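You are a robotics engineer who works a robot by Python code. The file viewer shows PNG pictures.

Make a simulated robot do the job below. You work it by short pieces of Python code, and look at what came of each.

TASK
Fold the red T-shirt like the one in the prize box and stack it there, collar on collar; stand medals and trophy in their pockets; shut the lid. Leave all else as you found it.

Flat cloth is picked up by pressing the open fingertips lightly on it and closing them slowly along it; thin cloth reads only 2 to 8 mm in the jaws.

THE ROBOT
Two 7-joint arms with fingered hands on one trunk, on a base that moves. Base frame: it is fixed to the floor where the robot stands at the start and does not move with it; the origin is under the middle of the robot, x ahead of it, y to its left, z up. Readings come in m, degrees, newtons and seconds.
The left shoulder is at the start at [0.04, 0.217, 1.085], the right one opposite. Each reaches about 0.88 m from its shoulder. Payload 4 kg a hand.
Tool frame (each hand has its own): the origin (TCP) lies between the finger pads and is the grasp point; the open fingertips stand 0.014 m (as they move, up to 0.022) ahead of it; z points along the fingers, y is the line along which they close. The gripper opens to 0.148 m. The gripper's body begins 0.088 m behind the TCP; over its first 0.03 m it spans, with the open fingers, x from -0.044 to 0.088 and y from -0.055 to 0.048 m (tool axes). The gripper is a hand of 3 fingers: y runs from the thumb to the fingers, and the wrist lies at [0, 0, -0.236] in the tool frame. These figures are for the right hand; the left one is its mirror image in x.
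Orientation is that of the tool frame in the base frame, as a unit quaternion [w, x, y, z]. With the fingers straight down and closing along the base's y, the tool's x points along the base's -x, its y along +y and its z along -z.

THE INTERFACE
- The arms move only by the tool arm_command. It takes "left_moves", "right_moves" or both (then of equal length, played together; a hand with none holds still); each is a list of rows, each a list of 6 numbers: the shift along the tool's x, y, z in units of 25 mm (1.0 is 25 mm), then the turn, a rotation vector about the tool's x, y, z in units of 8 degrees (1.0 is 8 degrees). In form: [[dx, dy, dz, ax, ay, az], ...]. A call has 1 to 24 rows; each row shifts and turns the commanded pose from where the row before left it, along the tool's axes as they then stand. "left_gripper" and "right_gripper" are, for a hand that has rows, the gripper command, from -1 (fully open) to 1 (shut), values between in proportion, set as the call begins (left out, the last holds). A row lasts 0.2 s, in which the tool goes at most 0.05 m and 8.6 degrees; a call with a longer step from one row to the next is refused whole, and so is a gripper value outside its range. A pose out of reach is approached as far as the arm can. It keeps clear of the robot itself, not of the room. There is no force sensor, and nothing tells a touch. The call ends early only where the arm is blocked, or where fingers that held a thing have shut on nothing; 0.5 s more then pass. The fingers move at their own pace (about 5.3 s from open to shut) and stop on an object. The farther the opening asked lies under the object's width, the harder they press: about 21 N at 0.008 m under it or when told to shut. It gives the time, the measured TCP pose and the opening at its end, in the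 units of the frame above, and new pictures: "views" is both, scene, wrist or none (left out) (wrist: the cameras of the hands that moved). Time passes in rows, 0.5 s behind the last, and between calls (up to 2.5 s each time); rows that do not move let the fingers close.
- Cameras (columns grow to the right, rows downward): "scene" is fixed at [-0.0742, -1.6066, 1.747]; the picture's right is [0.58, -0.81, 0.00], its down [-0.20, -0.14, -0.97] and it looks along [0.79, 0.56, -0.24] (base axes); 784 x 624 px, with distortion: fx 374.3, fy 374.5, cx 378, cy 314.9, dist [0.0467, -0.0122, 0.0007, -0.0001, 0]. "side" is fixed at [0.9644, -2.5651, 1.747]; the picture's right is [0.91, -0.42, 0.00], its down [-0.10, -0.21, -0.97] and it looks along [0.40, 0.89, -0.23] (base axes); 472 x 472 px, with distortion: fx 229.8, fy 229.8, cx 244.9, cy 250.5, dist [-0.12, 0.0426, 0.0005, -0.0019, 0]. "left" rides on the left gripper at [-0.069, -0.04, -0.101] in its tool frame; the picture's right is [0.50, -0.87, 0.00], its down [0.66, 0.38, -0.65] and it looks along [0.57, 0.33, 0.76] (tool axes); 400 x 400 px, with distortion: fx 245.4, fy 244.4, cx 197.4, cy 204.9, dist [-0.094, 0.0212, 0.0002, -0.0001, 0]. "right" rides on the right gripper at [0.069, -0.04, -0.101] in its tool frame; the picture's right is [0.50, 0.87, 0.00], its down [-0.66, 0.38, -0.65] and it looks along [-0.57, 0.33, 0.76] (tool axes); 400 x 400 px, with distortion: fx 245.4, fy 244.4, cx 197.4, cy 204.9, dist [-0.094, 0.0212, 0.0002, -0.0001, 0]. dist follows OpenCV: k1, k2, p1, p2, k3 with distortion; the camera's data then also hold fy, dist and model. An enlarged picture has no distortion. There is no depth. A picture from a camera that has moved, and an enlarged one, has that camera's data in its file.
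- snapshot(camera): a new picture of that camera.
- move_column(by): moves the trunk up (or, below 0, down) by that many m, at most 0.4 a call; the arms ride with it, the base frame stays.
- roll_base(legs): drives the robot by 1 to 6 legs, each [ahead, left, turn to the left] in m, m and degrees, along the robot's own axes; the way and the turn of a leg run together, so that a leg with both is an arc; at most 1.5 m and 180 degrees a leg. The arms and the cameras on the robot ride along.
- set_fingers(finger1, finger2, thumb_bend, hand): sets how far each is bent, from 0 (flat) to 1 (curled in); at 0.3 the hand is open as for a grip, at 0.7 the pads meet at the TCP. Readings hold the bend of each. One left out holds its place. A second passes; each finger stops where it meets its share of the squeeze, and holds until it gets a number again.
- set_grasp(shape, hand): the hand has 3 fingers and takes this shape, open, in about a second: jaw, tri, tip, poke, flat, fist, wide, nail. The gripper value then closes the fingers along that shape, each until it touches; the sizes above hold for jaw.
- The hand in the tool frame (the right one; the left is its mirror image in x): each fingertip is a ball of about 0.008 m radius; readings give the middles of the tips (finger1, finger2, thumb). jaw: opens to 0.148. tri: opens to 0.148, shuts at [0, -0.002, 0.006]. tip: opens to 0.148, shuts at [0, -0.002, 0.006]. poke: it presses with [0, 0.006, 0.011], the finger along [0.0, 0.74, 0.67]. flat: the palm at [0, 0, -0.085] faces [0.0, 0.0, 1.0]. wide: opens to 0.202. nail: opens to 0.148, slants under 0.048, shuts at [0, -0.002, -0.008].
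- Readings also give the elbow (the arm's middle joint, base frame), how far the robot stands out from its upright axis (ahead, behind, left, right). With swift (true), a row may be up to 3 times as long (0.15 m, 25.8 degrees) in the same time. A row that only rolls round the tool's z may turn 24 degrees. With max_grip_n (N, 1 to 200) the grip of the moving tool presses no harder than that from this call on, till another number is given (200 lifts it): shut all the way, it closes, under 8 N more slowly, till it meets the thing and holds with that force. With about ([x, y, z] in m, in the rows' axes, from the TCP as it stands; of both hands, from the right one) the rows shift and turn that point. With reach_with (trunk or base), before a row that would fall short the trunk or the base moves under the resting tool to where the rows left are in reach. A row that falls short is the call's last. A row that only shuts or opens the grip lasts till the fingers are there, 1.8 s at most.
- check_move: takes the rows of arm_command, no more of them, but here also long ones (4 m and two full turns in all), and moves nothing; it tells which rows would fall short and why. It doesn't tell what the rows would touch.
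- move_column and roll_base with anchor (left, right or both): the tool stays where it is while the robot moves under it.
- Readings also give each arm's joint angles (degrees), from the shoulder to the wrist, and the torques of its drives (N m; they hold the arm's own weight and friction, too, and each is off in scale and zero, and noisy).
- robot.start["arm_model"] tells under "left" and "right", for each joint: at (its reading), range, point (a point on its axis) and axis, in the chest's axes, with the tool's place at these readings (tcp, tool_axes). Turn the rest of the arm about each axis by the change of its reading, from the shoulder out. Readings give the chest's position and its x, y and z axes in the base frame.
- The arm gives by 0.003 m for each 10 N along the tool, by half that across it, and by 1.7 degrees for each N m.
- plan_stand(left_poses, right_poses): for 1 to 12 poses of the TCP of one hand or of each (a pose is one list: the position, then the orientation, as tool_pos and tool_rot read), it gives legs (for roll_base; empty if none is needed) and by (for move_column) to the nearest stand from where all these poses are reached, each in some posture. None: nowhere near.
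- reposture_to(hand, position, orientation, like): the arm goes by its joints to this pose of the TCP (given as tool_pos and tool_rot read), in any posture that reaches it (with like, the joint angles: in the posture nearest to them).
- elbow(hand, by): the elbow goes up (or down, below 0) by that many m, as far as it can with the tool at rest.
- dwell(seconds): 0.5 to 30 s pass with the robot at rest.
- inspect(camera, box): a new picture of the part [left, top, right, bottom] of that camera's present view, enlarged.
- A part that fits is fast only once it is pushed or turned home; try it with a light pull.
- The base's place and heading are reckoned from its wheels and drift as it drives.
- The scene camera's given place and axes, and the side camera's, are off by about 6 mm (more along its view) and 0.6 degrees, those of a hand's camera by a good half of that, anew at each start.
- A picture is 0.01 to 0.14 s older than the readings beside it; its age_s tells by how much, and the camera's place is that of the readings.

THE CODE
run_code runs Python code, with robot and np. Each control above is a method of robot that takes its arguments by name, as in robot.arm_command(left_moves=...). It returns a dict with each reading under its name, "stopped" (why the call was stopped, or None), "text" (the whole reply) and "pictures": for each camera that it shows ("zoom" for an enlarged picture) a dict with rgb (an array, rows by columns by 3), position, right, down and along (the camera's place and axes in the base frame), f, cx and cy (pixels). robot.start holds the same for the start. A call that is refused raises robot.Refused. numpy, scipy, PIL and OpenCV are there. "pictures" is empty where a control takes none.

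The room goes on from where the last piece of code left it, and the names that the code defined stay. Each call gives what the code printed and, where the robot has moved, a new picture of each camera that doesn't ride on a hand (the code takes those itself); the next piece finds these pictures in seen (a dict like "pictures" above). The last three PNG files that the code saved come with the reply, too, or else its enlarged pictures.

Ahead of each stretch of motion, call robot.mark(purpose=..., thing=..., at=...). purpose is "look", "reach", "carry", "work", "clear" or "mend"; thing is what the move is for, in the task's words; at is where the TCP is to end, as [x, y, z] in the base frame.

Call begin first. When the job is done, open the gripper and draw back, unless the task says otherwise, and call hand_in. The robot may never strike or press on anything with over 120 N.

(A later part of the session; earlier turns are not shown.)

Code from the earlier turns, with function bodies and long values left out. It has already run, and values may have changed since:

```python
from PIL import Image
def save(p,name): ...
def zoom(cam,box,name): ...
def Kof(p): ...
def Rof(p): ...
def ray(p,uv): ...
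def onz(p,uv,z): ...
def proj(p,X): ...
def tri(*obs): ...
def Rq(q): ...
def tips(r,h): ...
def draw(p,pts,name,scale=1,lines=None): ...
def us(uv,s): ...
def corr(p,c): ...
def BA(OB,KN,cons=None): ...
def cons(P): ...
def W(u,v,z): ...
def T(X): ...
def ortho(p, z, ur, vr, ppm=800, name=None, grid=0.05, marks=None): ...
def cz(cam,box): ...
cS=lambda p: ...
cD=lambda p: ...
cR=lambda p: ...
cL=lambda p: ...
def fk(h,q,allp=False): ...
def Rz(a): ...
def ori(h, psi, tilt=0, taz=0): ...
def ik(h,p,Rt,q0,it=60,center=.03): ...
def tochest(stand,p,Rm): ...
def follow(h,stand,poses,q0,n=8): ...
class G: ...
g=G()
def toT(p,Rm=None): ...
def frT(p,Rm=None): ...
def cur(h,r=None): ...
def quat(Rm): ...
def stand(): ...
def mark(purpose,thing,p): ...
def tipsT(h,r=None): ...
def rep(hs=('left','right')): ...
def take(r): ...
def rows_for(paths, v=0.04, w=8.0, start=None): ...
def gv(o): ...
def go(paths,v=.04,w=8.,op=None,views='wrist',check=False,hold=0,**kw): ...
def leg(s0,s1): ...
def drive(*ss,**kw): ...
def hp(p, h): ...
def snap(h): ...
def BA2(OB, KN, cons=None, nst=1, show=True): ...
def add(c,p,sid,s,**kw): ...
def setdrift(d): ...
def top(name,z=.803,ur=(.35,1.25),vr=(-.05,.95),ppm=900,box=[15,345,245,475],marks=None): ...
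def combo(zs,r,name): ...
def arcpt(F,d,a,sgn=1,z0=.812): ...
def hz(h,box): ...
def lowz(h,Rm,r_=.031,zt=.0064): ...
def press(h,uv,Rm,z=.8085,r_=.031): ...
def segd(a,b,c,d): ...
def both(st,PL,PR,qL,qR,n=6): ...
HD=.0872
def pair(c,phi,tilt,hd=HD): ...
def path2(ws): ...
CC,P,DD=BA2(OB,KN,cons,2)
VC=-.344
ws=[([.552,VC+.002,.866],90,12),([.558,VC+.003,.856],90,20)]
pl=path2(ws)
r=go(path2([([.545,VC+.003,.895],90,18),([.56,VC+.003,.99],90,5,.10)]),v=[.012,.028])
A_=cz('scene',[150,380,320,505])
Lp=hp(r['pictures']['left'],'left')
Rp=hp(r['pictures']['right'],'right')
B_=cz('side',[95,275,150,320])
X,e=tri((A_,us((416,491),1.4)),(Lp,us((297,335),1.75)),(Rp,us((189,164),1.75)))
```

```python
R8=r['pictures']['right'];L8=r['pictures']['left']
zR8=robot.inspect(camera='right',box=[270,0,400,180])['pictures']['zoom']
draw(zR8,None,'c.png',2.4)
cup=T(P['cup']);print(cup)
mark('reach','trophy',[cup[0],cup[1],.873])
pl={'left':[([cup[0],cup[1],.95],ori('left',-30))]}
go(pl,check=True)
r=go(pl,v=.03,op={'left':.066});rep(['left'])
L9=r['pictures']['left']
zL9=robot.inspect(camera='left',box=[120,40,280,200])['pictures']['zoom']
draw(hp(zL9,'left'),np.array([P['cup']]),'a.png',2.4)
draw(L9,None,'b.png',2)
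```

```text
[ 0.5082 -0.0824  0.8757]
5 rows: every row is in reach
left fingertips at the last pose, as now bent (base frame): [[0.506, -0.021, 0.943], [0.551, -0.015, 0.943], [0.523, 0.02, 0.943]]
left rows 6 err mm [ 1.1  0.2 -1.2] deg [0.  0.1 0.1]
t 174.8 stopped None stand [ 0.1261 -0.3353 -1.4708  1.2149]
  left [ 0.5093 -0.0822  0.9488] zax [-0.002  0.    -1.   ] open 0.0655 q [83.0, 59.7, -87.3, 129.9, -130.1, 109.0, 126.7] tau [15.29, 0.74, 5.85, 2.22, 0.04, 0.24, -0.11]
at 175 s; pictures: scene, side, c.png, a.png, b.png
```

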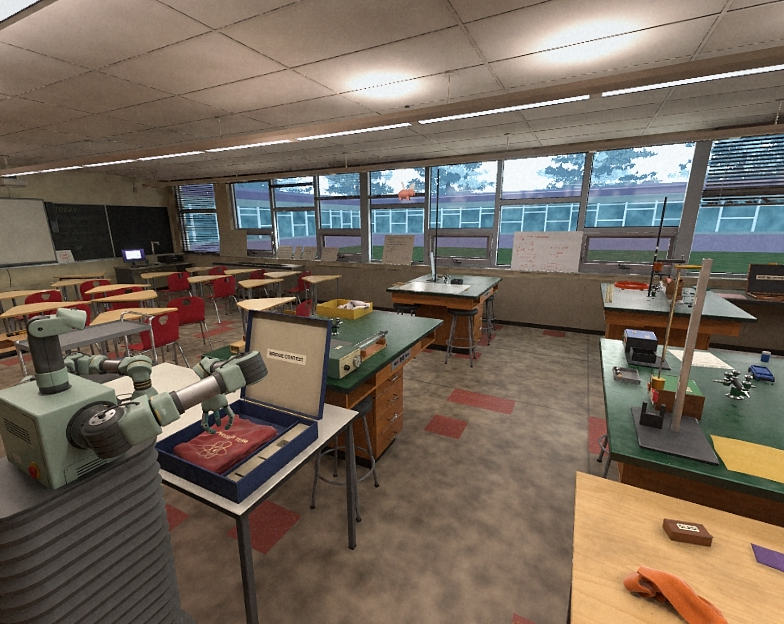

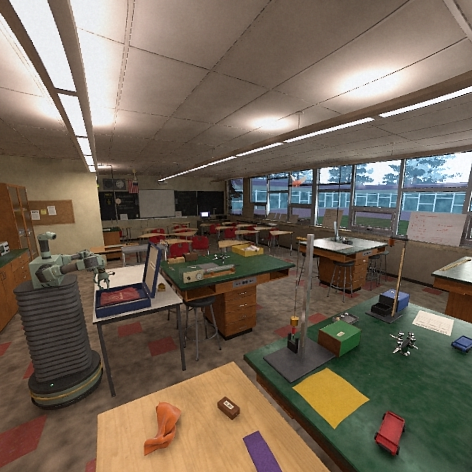

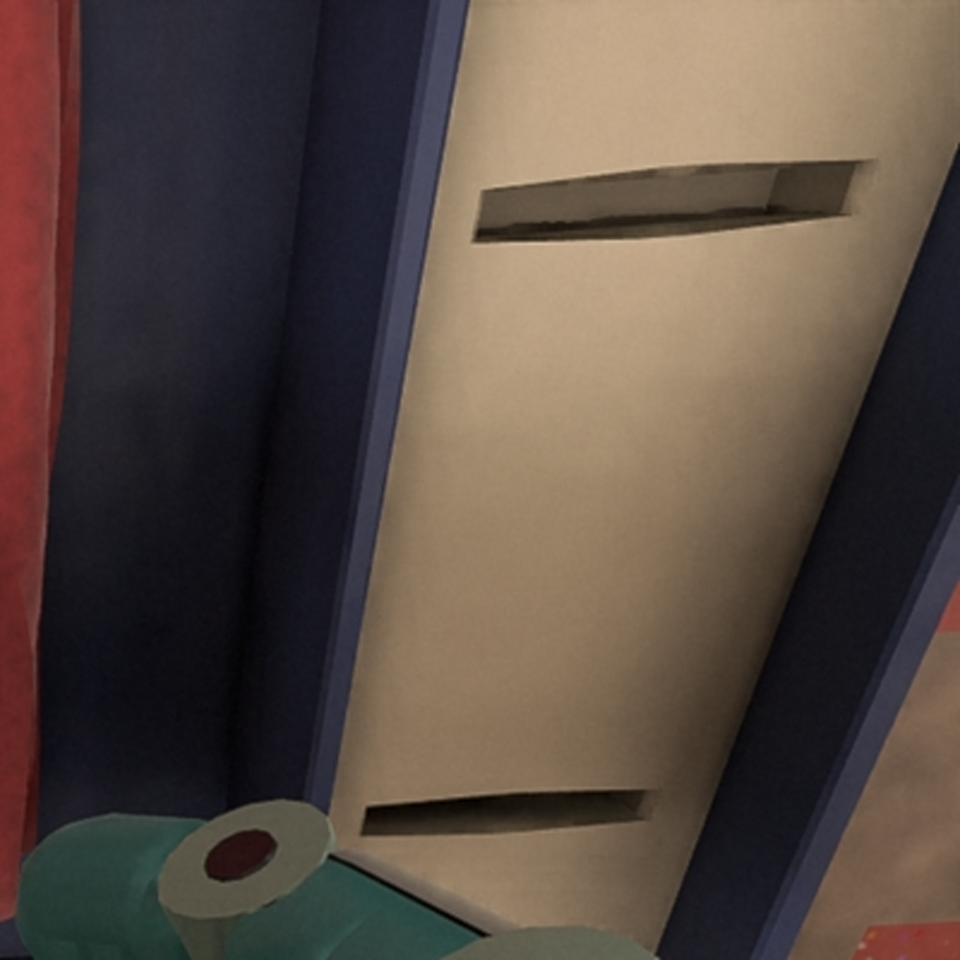

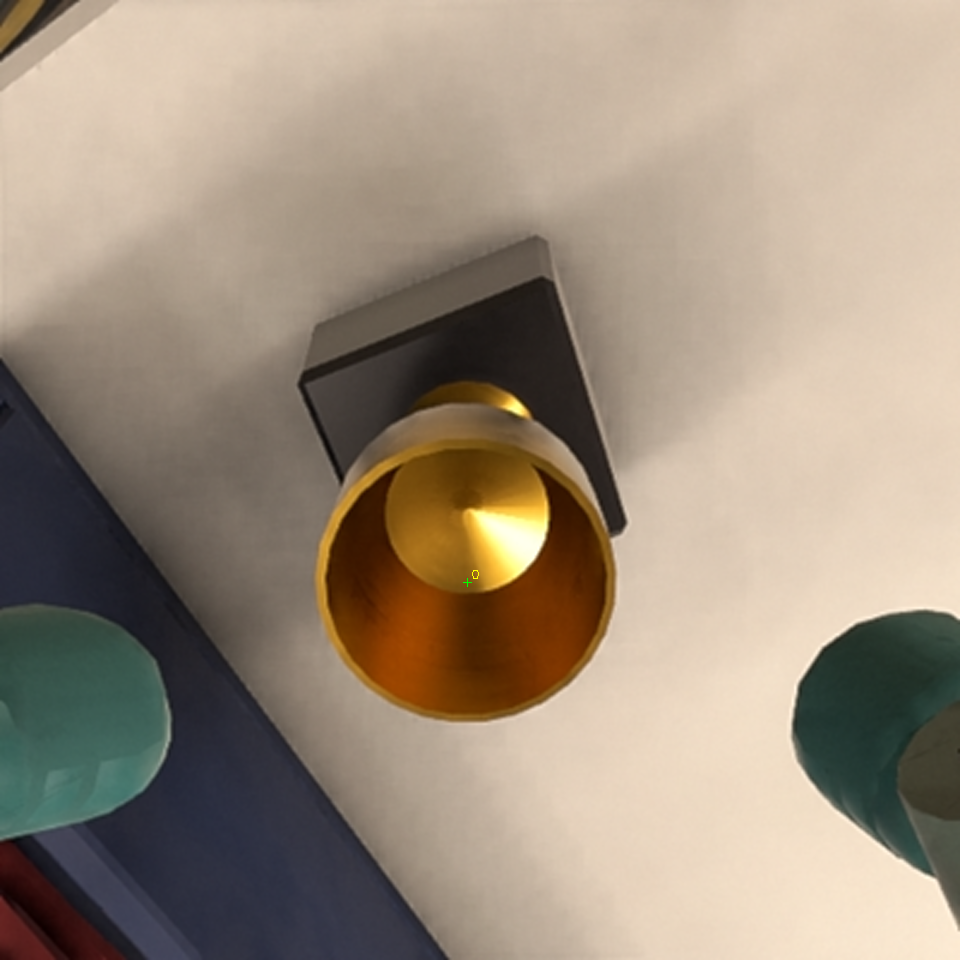

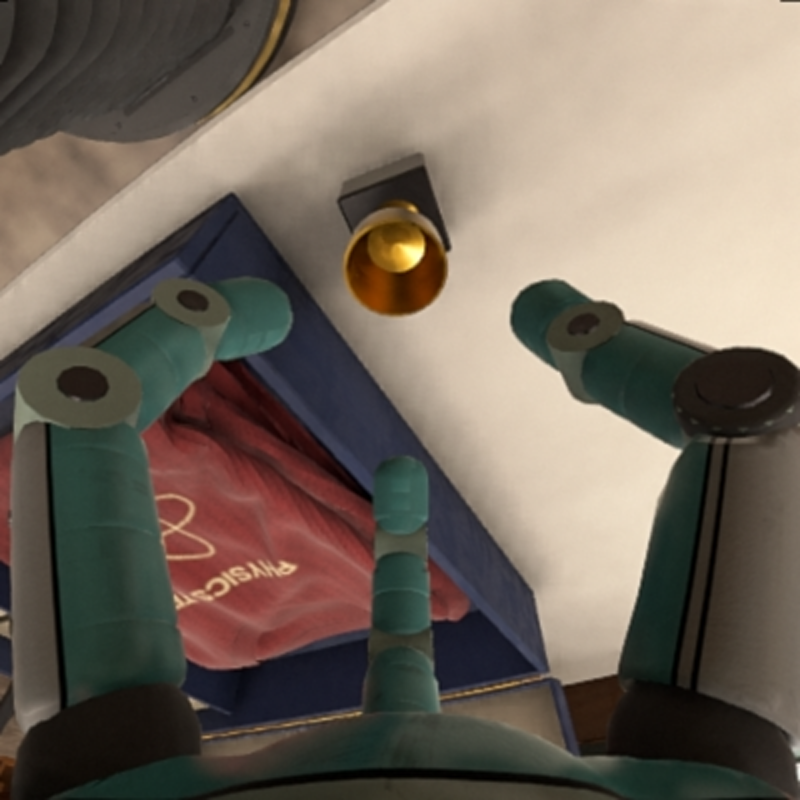

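```python
import inspect as _i
rep()
print(P)
```

```text
t 174.8 stopped None stand [ 0.1261 -0.3353 -1.4708  1.2149]
  left [ 0.5093 -0.0822  0.9488] zax [-0.002  0.    -1.   ] open 0.0655 q [83.0, 59.7, -87.3, 129.9, -130.1, 109.0, 126.7] tau [15.29, 0.74, 5.85, 2.22, 0.04, 0.24, -0.11]
  right [ 0.5605 -0.4402  0.9895] zax [ 0.089 -0.002 -0.996] open 0.0381 q [105.7, 27.2, -108.0, 117.8, -113.7, 88.1, 5.2] tau [16.97, -1.04, 7.34, -0.47, 0.18, 0.05, -0.01]
{'tNR': array([ 0.5167, -0.6052,  0.798 ]), 'tFR': array([ 1.2666, -0.5035,  0.7984]), 'bNR': array([ 0.5418, -0.563 ,  0.8823]), 'bNL': array([ 0.4768, -0.0861,  0.8819]), 'bFL': array([ 0.9155, -0.028 ,  0.8819]), 'bFR': array([ 0.9797, -0.5036,  0.8821]), 'bNRb': array([ 0.5415, -0.563 ,  0.7992]), 'bFRb': array([ 0.9797, -0.5037,  0.7988]), 'bNLb': array([ 0.4769, -0.0857,  0.7989]), 'hemN': array([0.5326, 0.1709, 0.8038]), 'hemF': array([1.0226, 0.236 , 0.8035]), 'pitN': array([0.4768, 0.5813, 0.8021]), 'tipN': array([0.3329, 0.6774, 0.8034]), 'lowN': array([0.4337, 0.5553, 0.8044]), 'pitF': array([0.9732, 0.644 , 0.8037]), 'lowF': array([1.0196, 0.6339, 0.804 ]), 'colN': array([0.6117, 0.887 , 0.8037]), 'colF': array([0.7608, 0.9036, 0.8045]), 'lidL': array([ 1.0259, -0.0125,  1.3158]), 'lidR': array([ 1.0868, -0.4891,  1.3155]), 'mcR': array([ 0.9069, -0.298 ,  0.8111]), 'pFL': array([ 0.8318, -0.4489,  0.8527]), 'pNL': array([ 0.7864, -0.4546,  0.8529]), 'cup': array([ 0.5147, -0.0127,  0.8757])}
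at 175 s; pictures: none, as the robot has not moved
```

```python
import PIL.Image as Im
sL=snap('left'); Im.fromarray(sL['rgb']).resize((800,800)).save('sL.png')
Im.fromarray(zL9['rgb']).save('zL9.png')
print(zL9['rgb'].shape, {k:(np.round(v,3) if k!='rgb' else 0) for k,v in zL9.items() if k in('position','f','cx','cy','along')})
pL=hp(zL9,'left')
for uv in [(300,381),(548,277),(626,528)]:
    print(uv,[T(onz(pL,us(uv,2.4),z)).round(4) for z in (0.818,0.821)])
for uv in [(315,324),(541,236)]:
    print(uv,T(onz(pL,us(uv,2.4),0.7988)).round(4))
```

```text
(400, 400, 3) {'position': array([0.454, 0.026, 1.051]), 'along': array([ 0.605, -0.245, -0.758]), 'f': np.float64(578.9), 'cx': np.float64(193.3), 'cy': np.float64(411.6)}
(300, 381) [array([ 0.4878, -0.102 ,  0.818 ]), array([ 0.4872, -0.1012,  0.821 ])]
(548, 277) [array([ 0.4941, -0.0602,  0.818 ]), array([ 0.4934, -0.06  ,  0.821 ])]
(626, 528) [array([ 0.5358, -0.0669,  0.818 ]), array([ 0.5346, -0.0666,  0.821 ])]
(315, 324) [ 0.4854 -0.0994  0.7988]
(541, 236) [ 0.4925 -0.0598  0.7988]
at 175 s; pictures: sL.png, zL9.png
```

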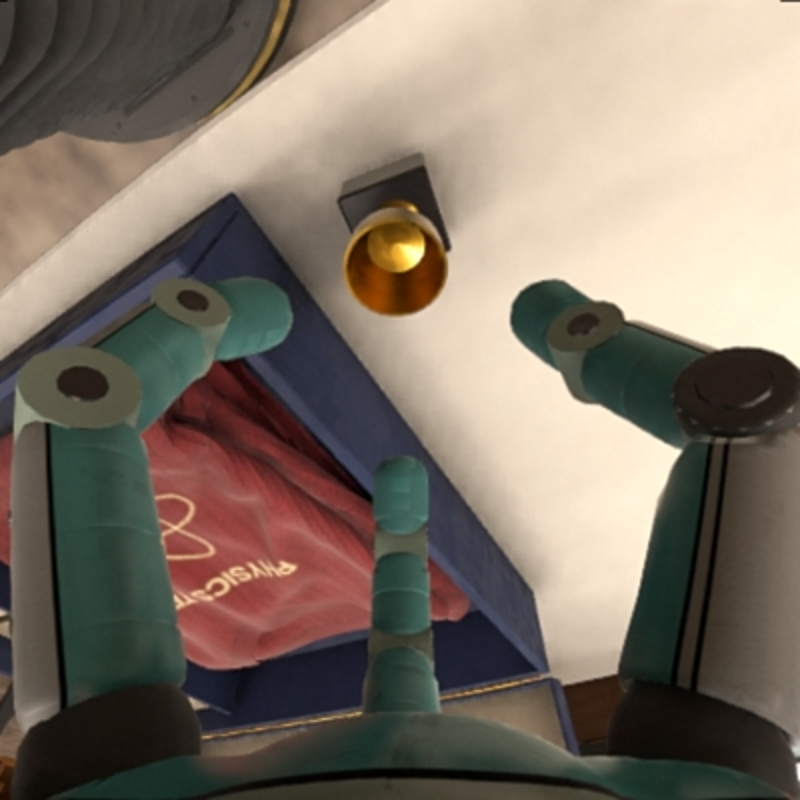

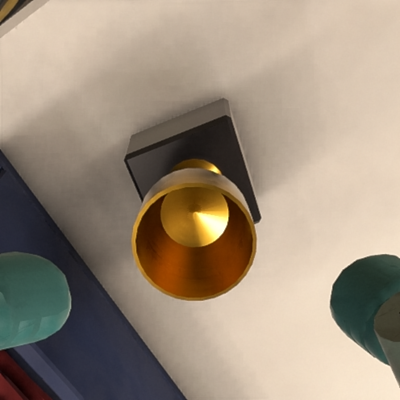

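```python
zL10=hz('left',[150,60,250,170])
Im.fromarray(zL10['rgb']).resize((zL10['rgb'].shape[1]*2,zL10['rgb'].shape[0]*2),Im.LANCZOS).save('a.png'); print(zL10['rgb'].shape)
sc=cz('scene',[0,0,784,624]) if False else None
for cam in ('scene','side'):
    p=cz(cam,[0,0,784,624] if cam=='scene' else [0,0,472,472])
    print(cam,p['rgb'].shape,proj(p,W(0.509,-0.083,0.84)))
```

```text
(400, 400, 3)
scene (630, 784, 3) [[149.6964 449.9388]]
side (472, 472, 3) [[106.5923 290.0609]]
at 175 s; pictures: a.png
```

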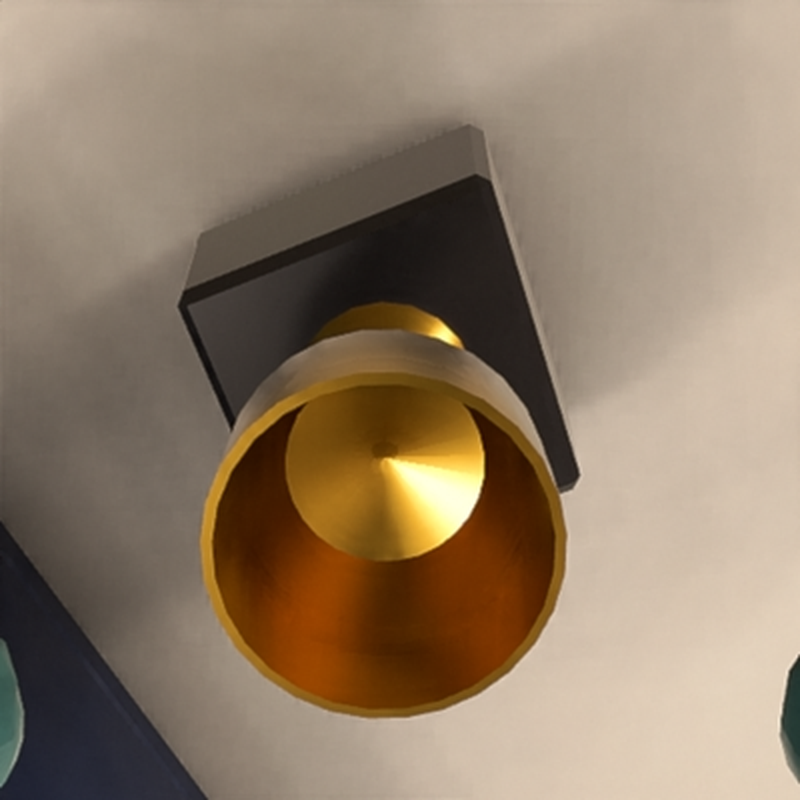

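```python
pL=hp(zL10,'left')
for z in (0.818,0.822,0.826):
    c=[T(onz(pL,us(uv,2),z)) for uv in [(178,296),(484,172),(582,484)]]
    print(z,np.round(c,4).tolist(),np.linalg.norm(c[1]-c[0]).round(4),np.linalg.norm(c[2]-c[1]).round(4),np.degrees(np.arctan2(*(c[1]-c[0])[[1,0]])).round(1),np.degrees(np.arctan2(*(c[2]-c[1])[[1,0]])).round(1),((c[0]+c[2])/2).round(4))
c=[T(onz(pL,us(uv,2),0.7988)) for uv in [(198,231),(479,121)]]; print(np.round(c,4),np.linalg.norm(c[1]-c[0]))
rim=[(202,545),(566,535),(385,373),(385,716),(250,425),(520,425),(255,668),(520,660)]
for z in (0.872,0.876,0.88):
    X=np.array([T(onz(pL,us(uv,2),z))[:2] for uv in rim]); A=np.c_[2*X,np.ones(len(X))]; s=np.linalg.lstsq(A,(X**2).sum(1),rcond=None)[0]
    print(z,s[:2].round(4),np.sqrt(s[2]+s[:2]@s[:2]).round(4))
z=cz('scene',[125,420,175,470]); Im.fromarray(z['rgb']).save('a.png')
```

```text
0.818 [[0.4726, -0.1095, 0.818], [0.4794, -0.0675, 0.818], [0.5221, -0.0742, 0.818]] 0.0426 0.0432 80.8 -8.9 [ 0.4973 -0.0918  0.818 ]
0.822 [[0.4718, -0.1085, 0.822], [0.4784, -0.0672, 0.822], [0.5204, -0.0737, 0.822]] 0.0419 0.0425 80.8 -8.9 [ 0.4961 -0.0911  0.822 ]
0.826 [[0.471, -0.1075, 0.826], [0.4775, -0.0669, 0.826], [0.5188, -0.0733, 0.826]] 0.0411 0.0418 80.8 -8.9 [ 0.4949 -0.0904  0.826 ]
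[[ 0.4706 -0.1071  0.7988]
 [ 0.4779 -0.0666  0.7988]] 0.04112618063763035
0.872 [ 0.4964 -0.0914] 0.0205
0.876 [ 0.4948 -0.0904] 0.02
0.88 [ 0.4932 -0.0895] 0.0195
at 175 s; pictures: a.png
```

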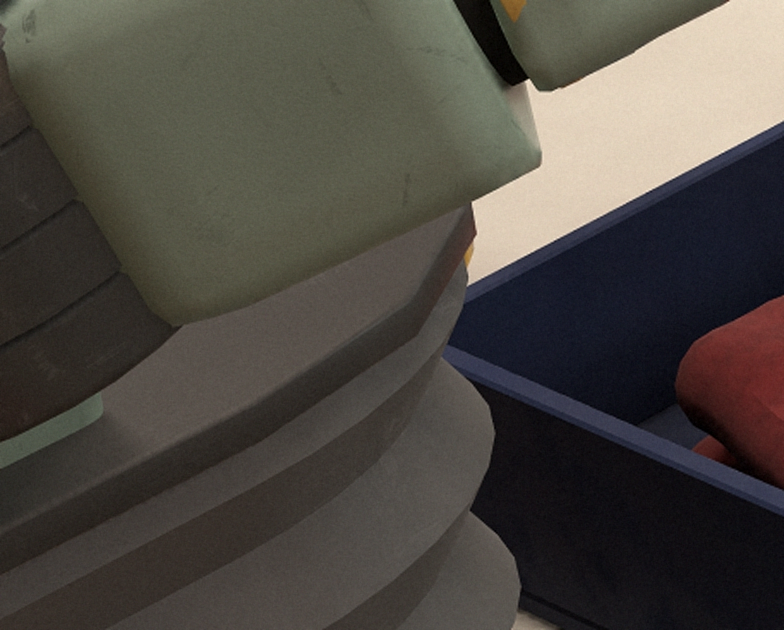

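```python
print(zL10['position'],zL9['position'],hp(zL9,'left')['position'],sL['position'])
pL=zL10
for z in (0.822,0.826):
    c=[T(onz(pL,us(uv,2),z)) for uv in [(178,296),(484,172),(582,484)]]
    print(z,np.round(c,4).tolist(),np.linalg.norm(c[1]-c[0]).round(4),np.linalg.norm(c[2]-c[1]).round(4),np.degrees(np.arctan2(*(c[1]-c[0])[[1,0]])).round(1),np.degrees(np.arctan2(*(c[2]-c[1])[[1,0]])).round(1),((c[0]+c[2])/2).round(4))
c=[T(onz(pL,us(uv,2),0.7988)) for uv in [(198,231),(479,121)]]; print(np.round(c,4),np.linalg.norm(c[1]-c[0]))
for z in (0.872,0.876,0.88):
    X=np.array([T(onz(pL,us(uv,2),z))[:2] for uv in rim]); A=np.c_[2*X,np.ones(len(X))]; s=np.linalg.lstsq(A,(X**2).sum(1),rcond=None)[0]
    print(z,s[:2].round(4),np.sqrt(s[2]+s[:2]@s[:2]).round(4))
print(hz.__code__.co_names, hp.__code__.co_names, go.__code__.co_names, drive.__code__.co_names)
print(tipsT('left'))
```

```text
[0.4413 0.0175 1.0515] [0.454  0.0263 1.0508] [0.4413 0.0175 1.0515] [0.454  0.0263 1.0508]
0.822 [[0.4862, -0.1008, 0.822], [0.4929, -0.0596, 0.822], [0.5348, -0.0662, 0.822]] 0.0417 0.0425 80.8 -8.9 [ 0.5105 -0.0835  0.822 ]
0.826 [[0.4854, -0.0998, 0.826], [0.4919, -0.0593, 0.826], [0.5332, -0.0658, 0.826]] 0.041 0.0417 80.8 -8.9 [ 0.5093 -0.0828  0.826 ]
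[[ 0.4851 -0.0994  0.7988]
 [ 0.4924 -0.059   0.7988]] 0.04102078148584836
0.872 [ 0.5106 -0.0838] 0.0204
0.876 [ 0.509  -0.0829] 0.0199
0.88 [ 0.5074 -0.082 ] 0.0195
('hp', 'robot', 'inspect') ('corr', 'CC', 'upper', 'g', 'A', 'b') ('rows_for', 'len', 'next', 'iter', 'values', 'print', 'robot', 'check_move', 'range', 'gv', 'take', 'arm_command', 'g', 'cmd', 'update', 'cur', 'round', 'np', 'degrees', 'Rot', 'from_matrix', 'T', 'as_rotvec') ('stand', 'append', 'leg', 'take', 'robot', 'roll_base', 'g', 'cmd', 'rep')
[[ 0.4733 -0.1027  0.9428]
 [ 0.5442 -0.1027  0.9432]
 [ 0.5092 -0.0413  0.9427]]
at 175 s; pictures: none, as the robot has not moved
```

```python
def fitc(p,uvs,s,z):
    X=np.array([T(onz(p,us(uv,s),z))[:2] for uv in uvs]); A=np.c_[2*X,np.ones(len(X))]; r=np.linalg.lstsq(A,(X**2).sum(1),rcond=None)[0]
    return r[:2].round(4),np.sqrt(r[2]+r[:2]@r[:2]).round(4)
for z in (0.846,0.85,0.854,0.858):
    print(z,fitc(zL10,[(287,465),(484,465),(385,561),(303,410),(468,410),(318,535),(455,535)],2,z), 'outer low', fitc(zL10,[(385,328),(320,341),(450,341),(275,372),(495,372)],2,z))
import dis
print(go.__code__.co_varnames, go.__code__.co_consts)
print(gv(0.034),gv(0.0655))
```

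```text
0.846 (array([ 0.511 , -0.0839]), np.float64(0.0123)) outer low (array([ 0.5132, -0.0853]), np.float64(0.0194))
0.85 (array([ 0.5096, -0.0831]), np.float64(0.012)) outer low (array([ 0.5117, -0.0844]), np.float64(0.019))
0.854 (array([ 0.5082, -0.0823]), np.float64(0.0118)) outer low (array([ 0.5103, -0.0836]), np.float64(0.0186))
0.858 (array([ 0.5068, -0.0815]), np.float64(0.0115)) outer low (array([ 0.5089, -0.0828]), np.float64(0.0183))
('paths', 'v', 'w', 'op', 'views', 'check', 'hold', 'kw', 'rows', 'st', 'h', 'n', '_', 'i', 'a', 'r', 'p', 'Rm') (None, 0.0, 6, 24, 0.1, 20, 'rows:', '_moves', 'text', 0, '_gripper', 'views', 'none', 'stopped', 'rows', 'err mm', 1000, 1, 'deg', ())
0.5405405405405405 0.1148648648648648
at 175 s; pictures: none, as the robot has not moved
```

```python
mark('reach','trophy',(0.5093,-0.0828,0.873))
go({'left':[((0.5093,-0.0828,0.895),ori('left',-30)),((0.5093,-0.0828,0.8735),None)]},v=[.03,.012],op={'left':0.056},views='none')
go({'left':[((0.5093,-0.0828,0.8735),None)]},op={'left':0.026},hold=5,max_grip_n=12,views='wrist')
rep(('left',)); print(tipsT('left'))
sL=snap('left'); Im.fromarray(sL['rgb']).resize((800,800),Im.LANCZOS).save('sL.png')
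```

```text
left rows 4 err mm [ 0.9  0.1 -1.3] deg [-0.1  0.1  0. ]
left rows 6 err mm [ 0.9 -0.6 -1. ] deg [-0.1  0.1  0. ]
t 178.4 stopped None stand [ 0.1261 -0.3353 -1.4708  1.215 ]
  left [ 0.5102 -0.0834  0.8725] zax [-0.002 -0.002 -1.   ] open 0.0367 q [72.4, 58.2, -89.9, 126.5, -137.5, 100.6, 129.6] tau [15.29, 2.38, 5.77, 3.26, 0.02, 0.32, -0.04]
[[ 0.4881 -0.0965  0.8674]
 [ 0.5302 -0.0951  0.8676]
 [ 0.5104 -0.0603  0.8678]]
at 178 s; pictures: scene, side, sL.png
```

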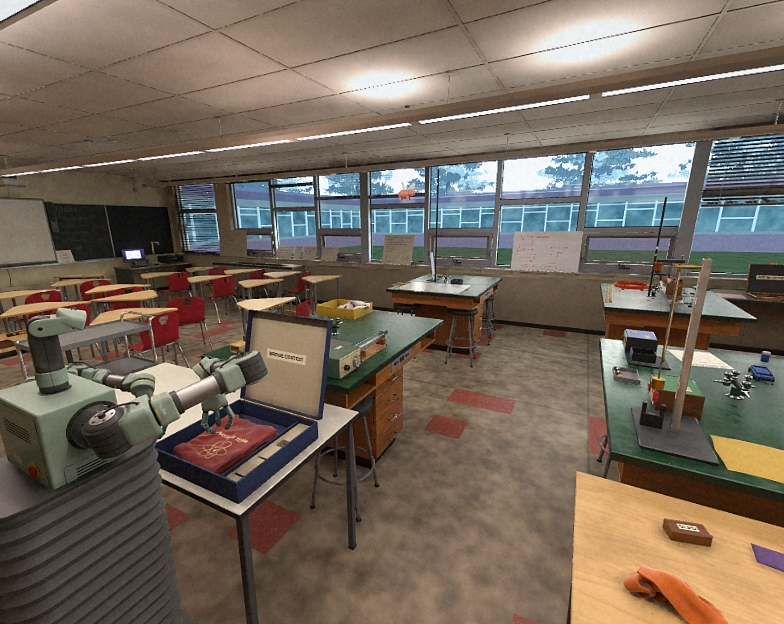

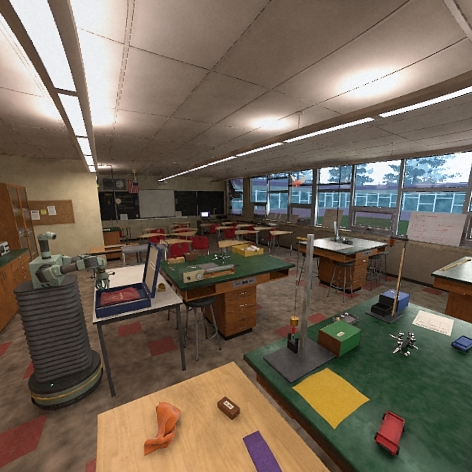

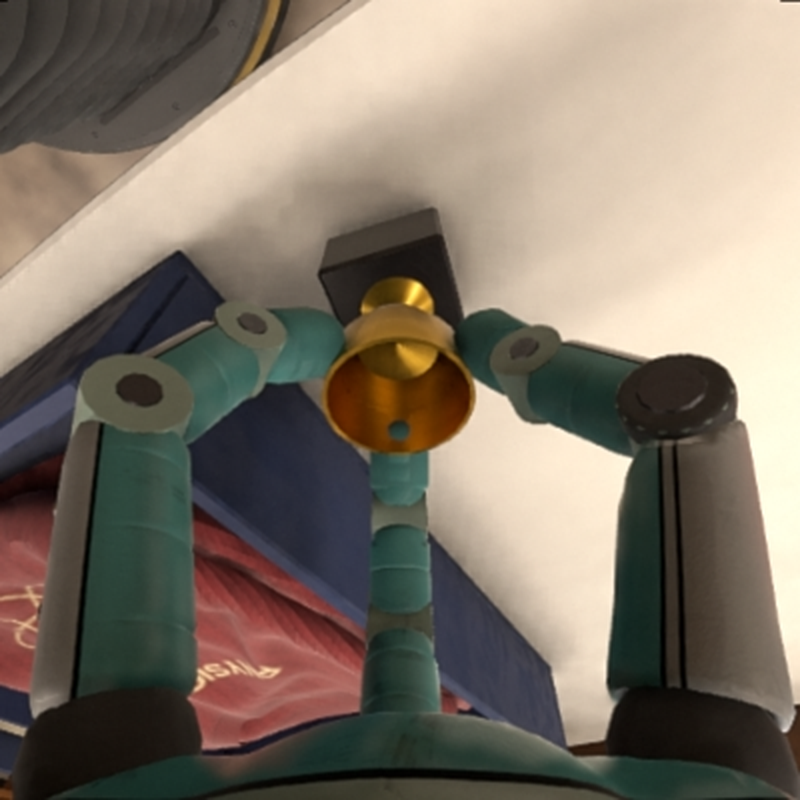

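```python
def bodyT(st,a,l,z):
    h=np.radians(st[2]); return np.array([st[0]+a*np.cos(h)-l*np.sin(h), st[1]+a*np.sin(h)+l*np.cos(h), z])
st0=stand()
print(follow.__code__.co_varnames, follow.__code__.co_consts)
qR=[105.7, 27.2, -108.0, 117.8, -113.7, 88.1, 5.2]; qL=[72.4, 58.2, -89.9, 126.5, -137.5, 100.6, 129.6]
M=(0.90,-0.925,90,1.215)
r=follow('right',M,[(bodyT(M,0.44,-0.09,0.99),ori('right',268.5,5,91.5)),(bodyT(M,0.37,-0.22,1.0),ori('right',138.4,12,168.4)),((1.10,-0.40,0.97),ori('right',138.4,12,168.4)),((1.085,-0.29,0.91),ori('right',138.4,12,168.4)),((1.075,-0.29,0.85),ori('right',138.4,12,168.4)),((1.083,-0.255,0.85),ori('right',138.4,12,168.4)),((1.095,-0.255,0.92),ori('right',138.4,12,168.4))],qR)
print(r)
```

```text
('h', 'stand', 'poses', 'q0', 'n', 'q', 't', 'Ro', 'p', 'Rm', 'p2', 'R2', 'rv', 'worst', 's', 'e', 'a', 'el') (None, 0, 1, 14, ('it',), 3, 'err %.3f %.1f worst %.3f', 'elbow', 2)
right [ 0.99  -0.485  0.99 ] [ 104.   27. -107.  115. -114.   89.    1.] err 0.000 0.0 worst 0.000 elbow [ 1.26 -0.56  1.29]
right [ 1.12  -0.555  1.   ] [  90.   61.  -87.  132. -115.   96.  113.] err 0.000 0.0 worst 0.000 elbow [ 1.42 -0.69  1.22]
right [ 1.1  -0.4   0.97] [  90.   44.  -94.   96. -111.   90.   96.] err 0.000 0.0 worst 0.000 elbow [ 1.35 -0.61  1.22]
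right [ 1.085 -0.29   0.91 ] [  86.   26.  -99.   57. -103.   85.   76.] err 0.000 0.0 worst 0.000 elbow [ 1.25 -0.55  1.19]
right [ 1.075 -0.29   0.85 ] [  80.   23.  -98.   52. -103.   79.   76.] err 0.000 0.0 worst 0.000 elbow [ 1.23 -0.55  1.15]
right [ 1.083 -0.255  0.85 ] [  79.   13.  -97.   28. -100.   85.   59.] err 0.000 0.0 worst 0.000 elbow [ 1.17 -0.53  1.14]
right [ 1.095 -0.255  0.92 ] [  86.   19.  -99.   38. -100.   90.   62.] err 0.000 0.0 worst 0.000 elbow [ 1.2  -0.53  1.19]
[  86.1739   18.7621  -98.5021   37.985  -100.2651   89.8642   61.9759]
at 178 s; pictures: none, as the robot has not moved
```

```python
def arc(s0,s1,n=30):
    th=np.radians(s1[2]-s0[2]); d=np.array(s1[:2])-np.array(s0[:2]); out=[]
    for t in np.linspace(0,1,n):
        if abs(th)<1e-6: p=np.array(s0[:2])+t*d
        else:
            a=(t-1)*th/2; k=np.sin(t*th/2)/np.sin(th/2)
            p=np.array(s0[:2])+k*np.array([[np.cos(a),-np.sin(a)],[np.sin(a),np.cos(a)]])@d
        out.append((p[0],p[1],s0[2]+t*(s1[2]-s0[2])))
    return out
def drect(p,u0,u1,v0,v1): return np.hypot(max(u0-p[0],0,p[0]-u1),max(v0-p[1],0,p[1]-v1))
def simdrive(ss,hands):
    for a,b in zip(ss[:-1],ss[1:]):
        A=arc(a,b); col=[(0.228,l) for l in np.linspace(-.165,.165,7)]+[(x,s*.165) for x in np.linspace(-.2,.2,5) for s in (1,-1)]
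        ct=min(drect(bodyT(s,x,y,0),0.429,1.186,-0.67,0.877) for s in A for x,y in col)
        leg_=min(np.hypot(s[0]-x,s[1]-y)-0.28-0.025 for s in A for x,y in [(0.47,-0.63),(1.145,-0.63)])
        back=min(s[1] for s in A)-0.33+1.62
        hl={k:round(min(drect(bodyT(s,x,y,0),0.89,1.05,-0.632,-0.151) for s in A),3) for k,(x,y) in hands.items()}
        print(np.round(b,3),'col-table %.3f base-leg %.3f back %.3f'%(ct,leg_,back),hl)
hands={'L':(0.38,0.25),'R':(0.36,-0.24)}
simdrive([tuple(st0[:3]),(0.13,-0.97,40),(0.89,-1.16,90),(0.90,-0.925,90)],hands)
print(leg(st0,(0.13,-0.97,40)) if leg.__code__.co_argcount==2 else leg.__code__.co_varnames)
r=follow('left',st0,[((0.5093,-0.0828,0.8735),ori('left',-30)),(bodyT(st0,0.38,0.25,1.0),ori('left',-22.5))],qL)
```

```text
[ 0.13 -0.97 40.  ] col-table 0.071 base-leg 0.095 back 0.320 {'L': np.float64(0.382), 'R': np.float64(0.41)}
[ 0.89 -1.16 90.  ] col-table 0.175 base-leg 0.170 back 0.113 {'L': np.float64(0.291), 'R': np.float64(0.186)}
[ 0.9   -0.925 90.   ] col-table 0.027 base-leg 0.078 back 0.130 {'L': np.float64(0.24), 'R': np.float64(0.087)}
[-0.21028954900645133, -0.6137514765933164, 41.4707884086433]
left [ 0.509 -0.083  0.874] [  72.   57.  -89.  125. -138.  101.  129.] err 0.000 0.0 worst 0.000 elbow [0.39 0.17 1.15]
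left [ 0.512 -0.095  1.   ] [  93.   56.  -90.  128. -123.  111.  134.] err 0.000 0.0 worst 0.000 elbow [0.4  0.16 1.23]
at 178 s; pictures: none, as the robot has not moved
```

```python
full=cz('scene',[392,312,784,624]); 
s_=full['rgb'].shape; print(s_)
raw=seen['scene']
for uv,z in [((600,340),0.91),((612,455),0.91),((577,473),0.75)]:
    try: print(uv,T(onz(raw,uv,z)).round(2))
    except Exception as e: print(e)
print([ (k,v) for k,v in g.r.items() if 'stand' in k or 'out' in k] if hasattr(g,'r') else dir(g))
mark('carry','trophy',bodyT(st0,0.38,0.25,1.0))
pR=bodyT(st0,0.36,-0.24,1.0)
go({'left':[((0.5093,-0.0828,0.90),None),(bodyT(st0,0.38,0.25,1.0),ori('left',-22.5))],
    'right':[((0.555,-0.45,0.99),ori('right',160,5,0)),((0.52,-0.52,1.0),ori('right',105,7,40)),(pR,ori('right',46.9,10,76.9))]},v=[.012,.03,.03],op={'right':0.034},check=True)
```

```text
(630, 784, 3)
(600, 340) [ 2.77 -1.78  0.91]
(612, 455) [ 1.2  -1.77  0.91]
(577, 473) [ 1.28 -1.67  0.75]
[("left joints allow a turn about the tool's z of", [320.0, -70.0]), ('stands out', [0.53, 0.28, 0.58, 0.42])]
10 rows: every row is in reach
left fingertips at the last pose, as now bent (base frame): [[0.514, -0.036, 0.994], [0.555, -0.024, 0.994], [0.526, 0.005, 0.994]]
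right fingertips at the last pose, as now bent (base frame): [[0.581, -0.457, 0.991], [0.587, -0.412, 0.995], [0.622, -0.439, 0.996]]
at 178 s; pictures: scene, side, 271_zoom.png
```

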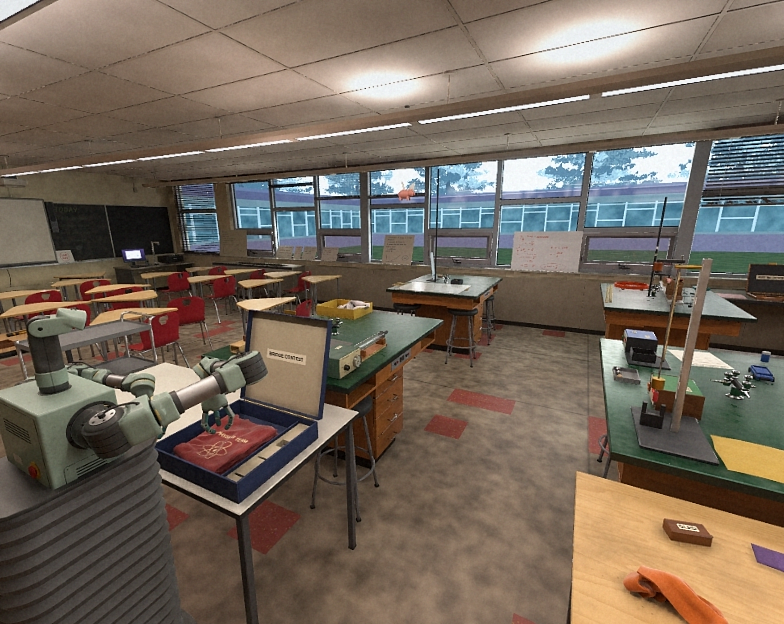

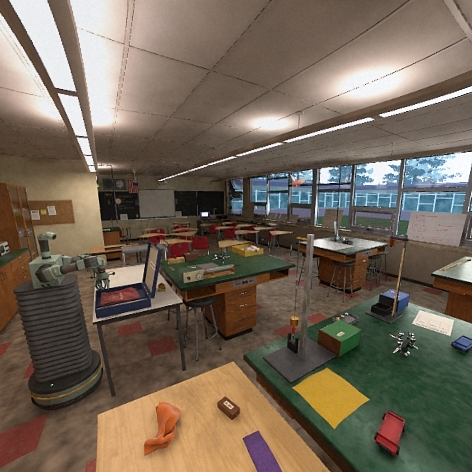

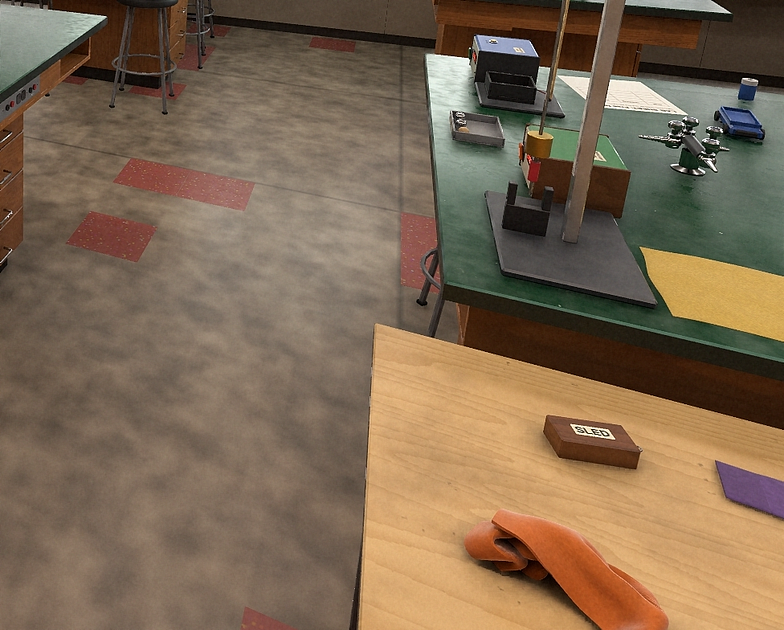

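```python
go({'left':[((0.5093,-0.0828,0.90),None),((0.5105,-0.088,0.95),ori('left',-26)),(bodyT(st0,0.38,0.25,1.0),ori('left',-22.5))],
    'right':[((0.555,-0.45,0.99),ori('right',160,5,0)),((0.52,-0.52,1.0),ori('right',105,7,40)),(pR,ori('right',46.9,10,76.9))]},v=[.012,.03,.03],op={'right':0.034})
rep()
sL2=snap('left'); Im.fromarray(sL2['rgb']).resize((800,800),Im.LANCZOS).save('sL.png')
print(g.r['stands out'])
```

```text
left rows 18 err mm [ 0.9  0.5 -0.4] deg [-0.1  0.  -0.1]
right rows 18 err mm [ 0.   0.5 -0.9] deg [ 0.  -0.2  0.1]
t 183.6 stopped None stand [ 0.1261 -0.3353 -1.4708  1.2149]
  left [ 0.5133 -0.0946  0.9996] zax [-0.    -0.002 -1.   ] open 0.0357 q [89.3, 57.5, -84.4, 129.4, -125.4, 115.1, 132.6] tau [15.5, -0.49, 6.07, 2.36, -0.09, 0.25, -0.06]
  right [ 0.4798 -0.5839  0.9991] zax [ 0.042  0.169 -0.985] open 0.0343 q [93.3, 63.5, -90.0, 135.1, -115.6, 97.2, 113.5] tau [11.27, -1.33, 6.36, 0.06, 0.23, -0.11, -0.09]
[0.44, 0.28, 0.57, 0.59]
at 184 s; pictures: scene, side, sL.png
```

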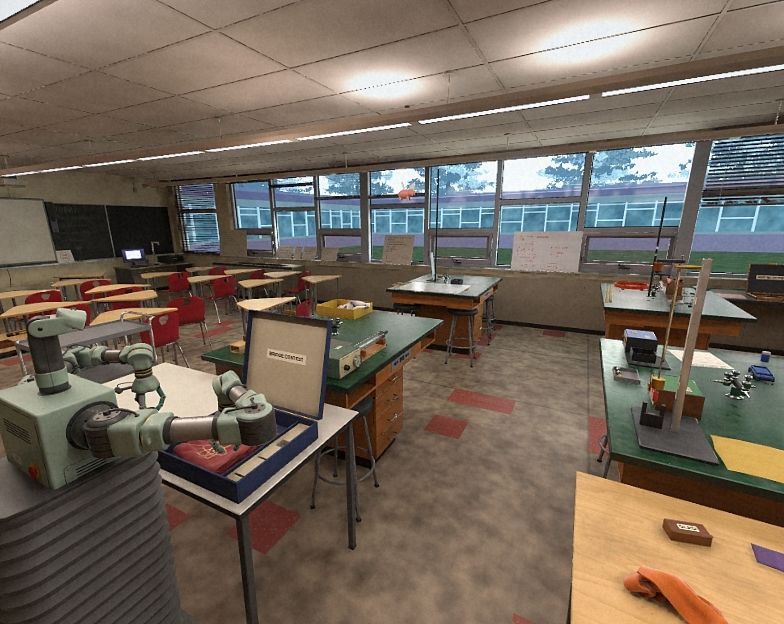

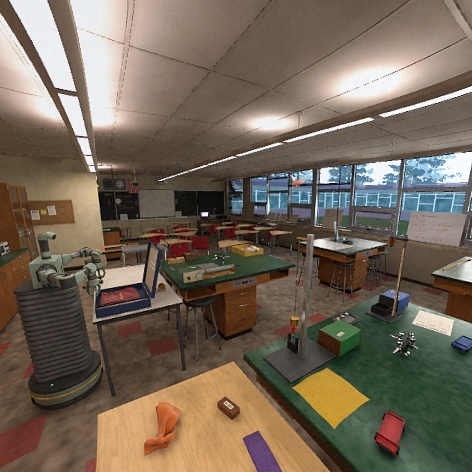

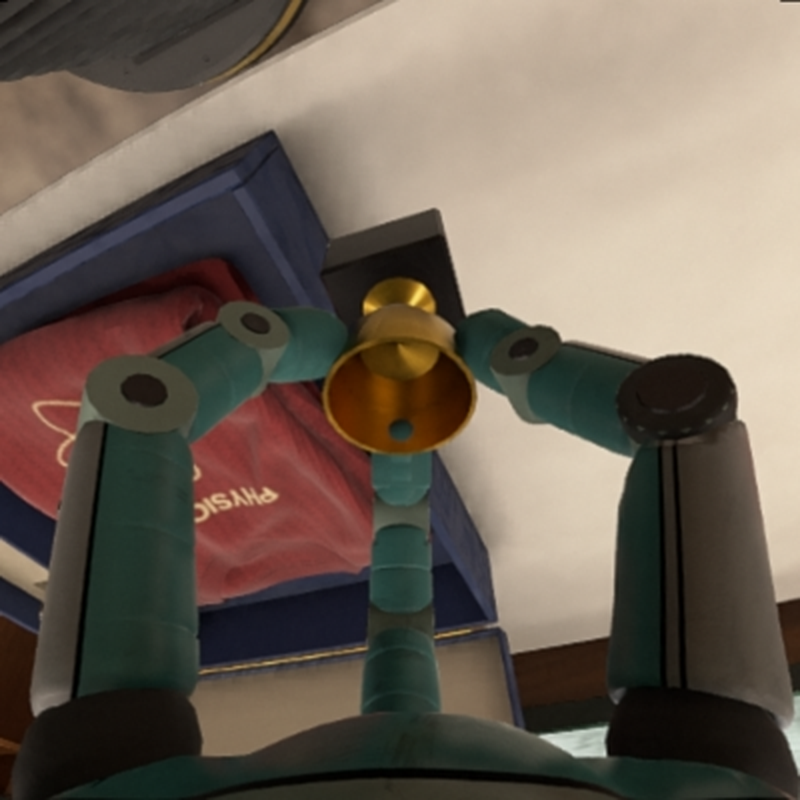

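```python
mark('reach','medals',(1.13,-0.78,1.0))
drive((0.13,-0.97,40),(0.89,-1.15,90))
print(g.r['text'][:600])
```

```text
t 191.4 stopped None stand [ 0.8759 -1.1713 87.6292  1.2149]
  left [ 0.6392 -0.7821  0.999 ] zax [ 0.004 -0.001 -1.   ] open 0.0353 q [89.3, 57.5, -84.4, 129.4, -125.5, 115.1, 132.6] tau [16.1, -1.25, 5.84, 1.5, -0.01, 0.32, -0.11]
  right [ 1.1276 -0.8237  0.9996] zax [-0.166  0.046 -0.985] open 0.0343 q [93.3, 63.5, -90.0, 135.2, -115.6, 97.2, 113.5] tau [10.71, -0.63, 6.49, -0.15, 0.23, -0.06, -0.13]
time: 191.4
left_tool_pos: [0.75, -0.6809, 0.999]
left_tool_rot: [0.002, 0.614, 0.789, 0.001]
left_opening: 0.0353
left_shape: jaw
left_bend: [0.61, 0.62, 0.6]
left_fingertips: [[-0.0207, 0.0119, 0.0046], [0.0198, 0.0107, 0.0053], [0.0002, -0.0231, 0.0047]]
left_joint angles: [89.3, 57.5, -84.4, 129.4, -125.5, 115.1, 132.6]
left_joint torques: [16.1, -1.25, 5.84, 1.5, -0.01, 0.32, -0.11]
left_elbow: [0.509, -0.822, 1.216]
right_tool_pos: [1.2395, -0.6561, 0.9996]
right_tool_rot: [0.037, 0.835, -0.543, -0.078]
right_opening: 0.0343
right_shape: jaw
right_bend: [0.61, 0.61, 0.61]
right_fingertip
at 191 s; pictures: scene, side
```

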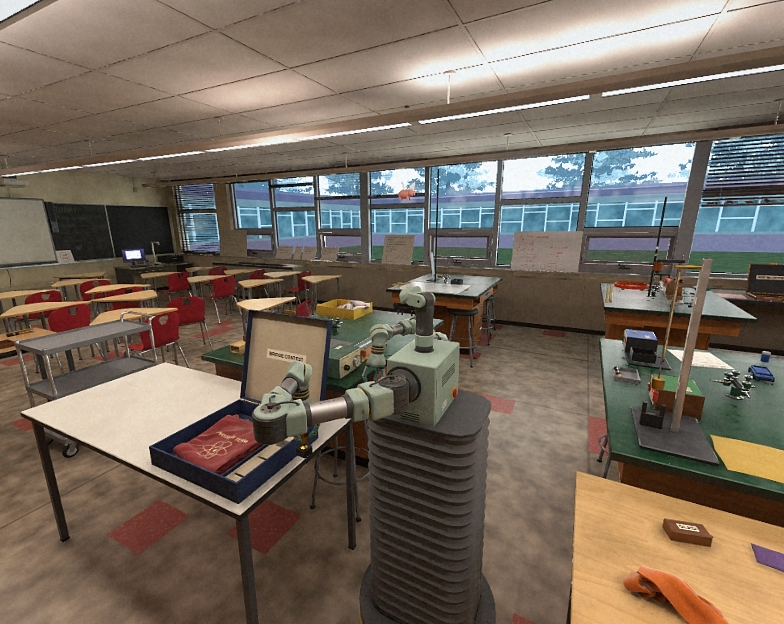

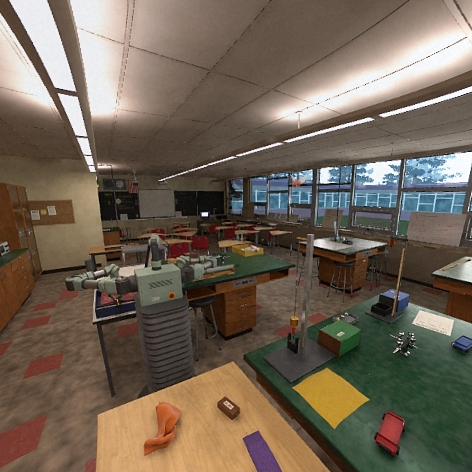

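```python
sL3=snap('left'); sR3=snap('right')
for p,h,n in ((sL3,'left','a.png'),(sR3,'right','b.png')):
    Im.fromarray(p['rgb']).resize((960,960),Im.LANCZOS).save(n)
    q=hp(p,h)
    print(h,{k:(proj(q,P[k])[0]*2.4).round().tolist() for k in ['tNR','tFR','bNR','bNL','bFL','bFR','bNRb','bFRb','pFL','pNL','lidR']})
```

```text
left {'tNR': [926.0, 263.0], 'tFR': [-33.0, 606.0], 'bNR': [957.0, 425.0], 'bNL': [894.0, 795.0], 'bFL': [484.0, 862.0], 'bFR': [203.0, 643.0], 'bNRb': [870.0, 343.0], 'bFRb': [240.0, 551.0], 'pFL': [444.0, 622.0], 'pNL': [506.0, 607.0], 'lidR': [-73024.0, 109008.0]}
right {'tNR': [742.0, 653.0], 'tFR': [156.0, 292.0], 'bNR': [727.0, 722.0], 'bNL': [451.0, 810.0], 'bFL': [186.0, 772.0], 'bFR': [482.0, 621.0], 'bNRb': [706.0, 659.0], 'bFRb': [472.0, 531.0], 'pFL': [520.0, 663.0], 'pNL': [548.0, 674.0], 'lidR': [-581.0, 14319.0]}
at 191 s; pictures: a.png, b.png
```

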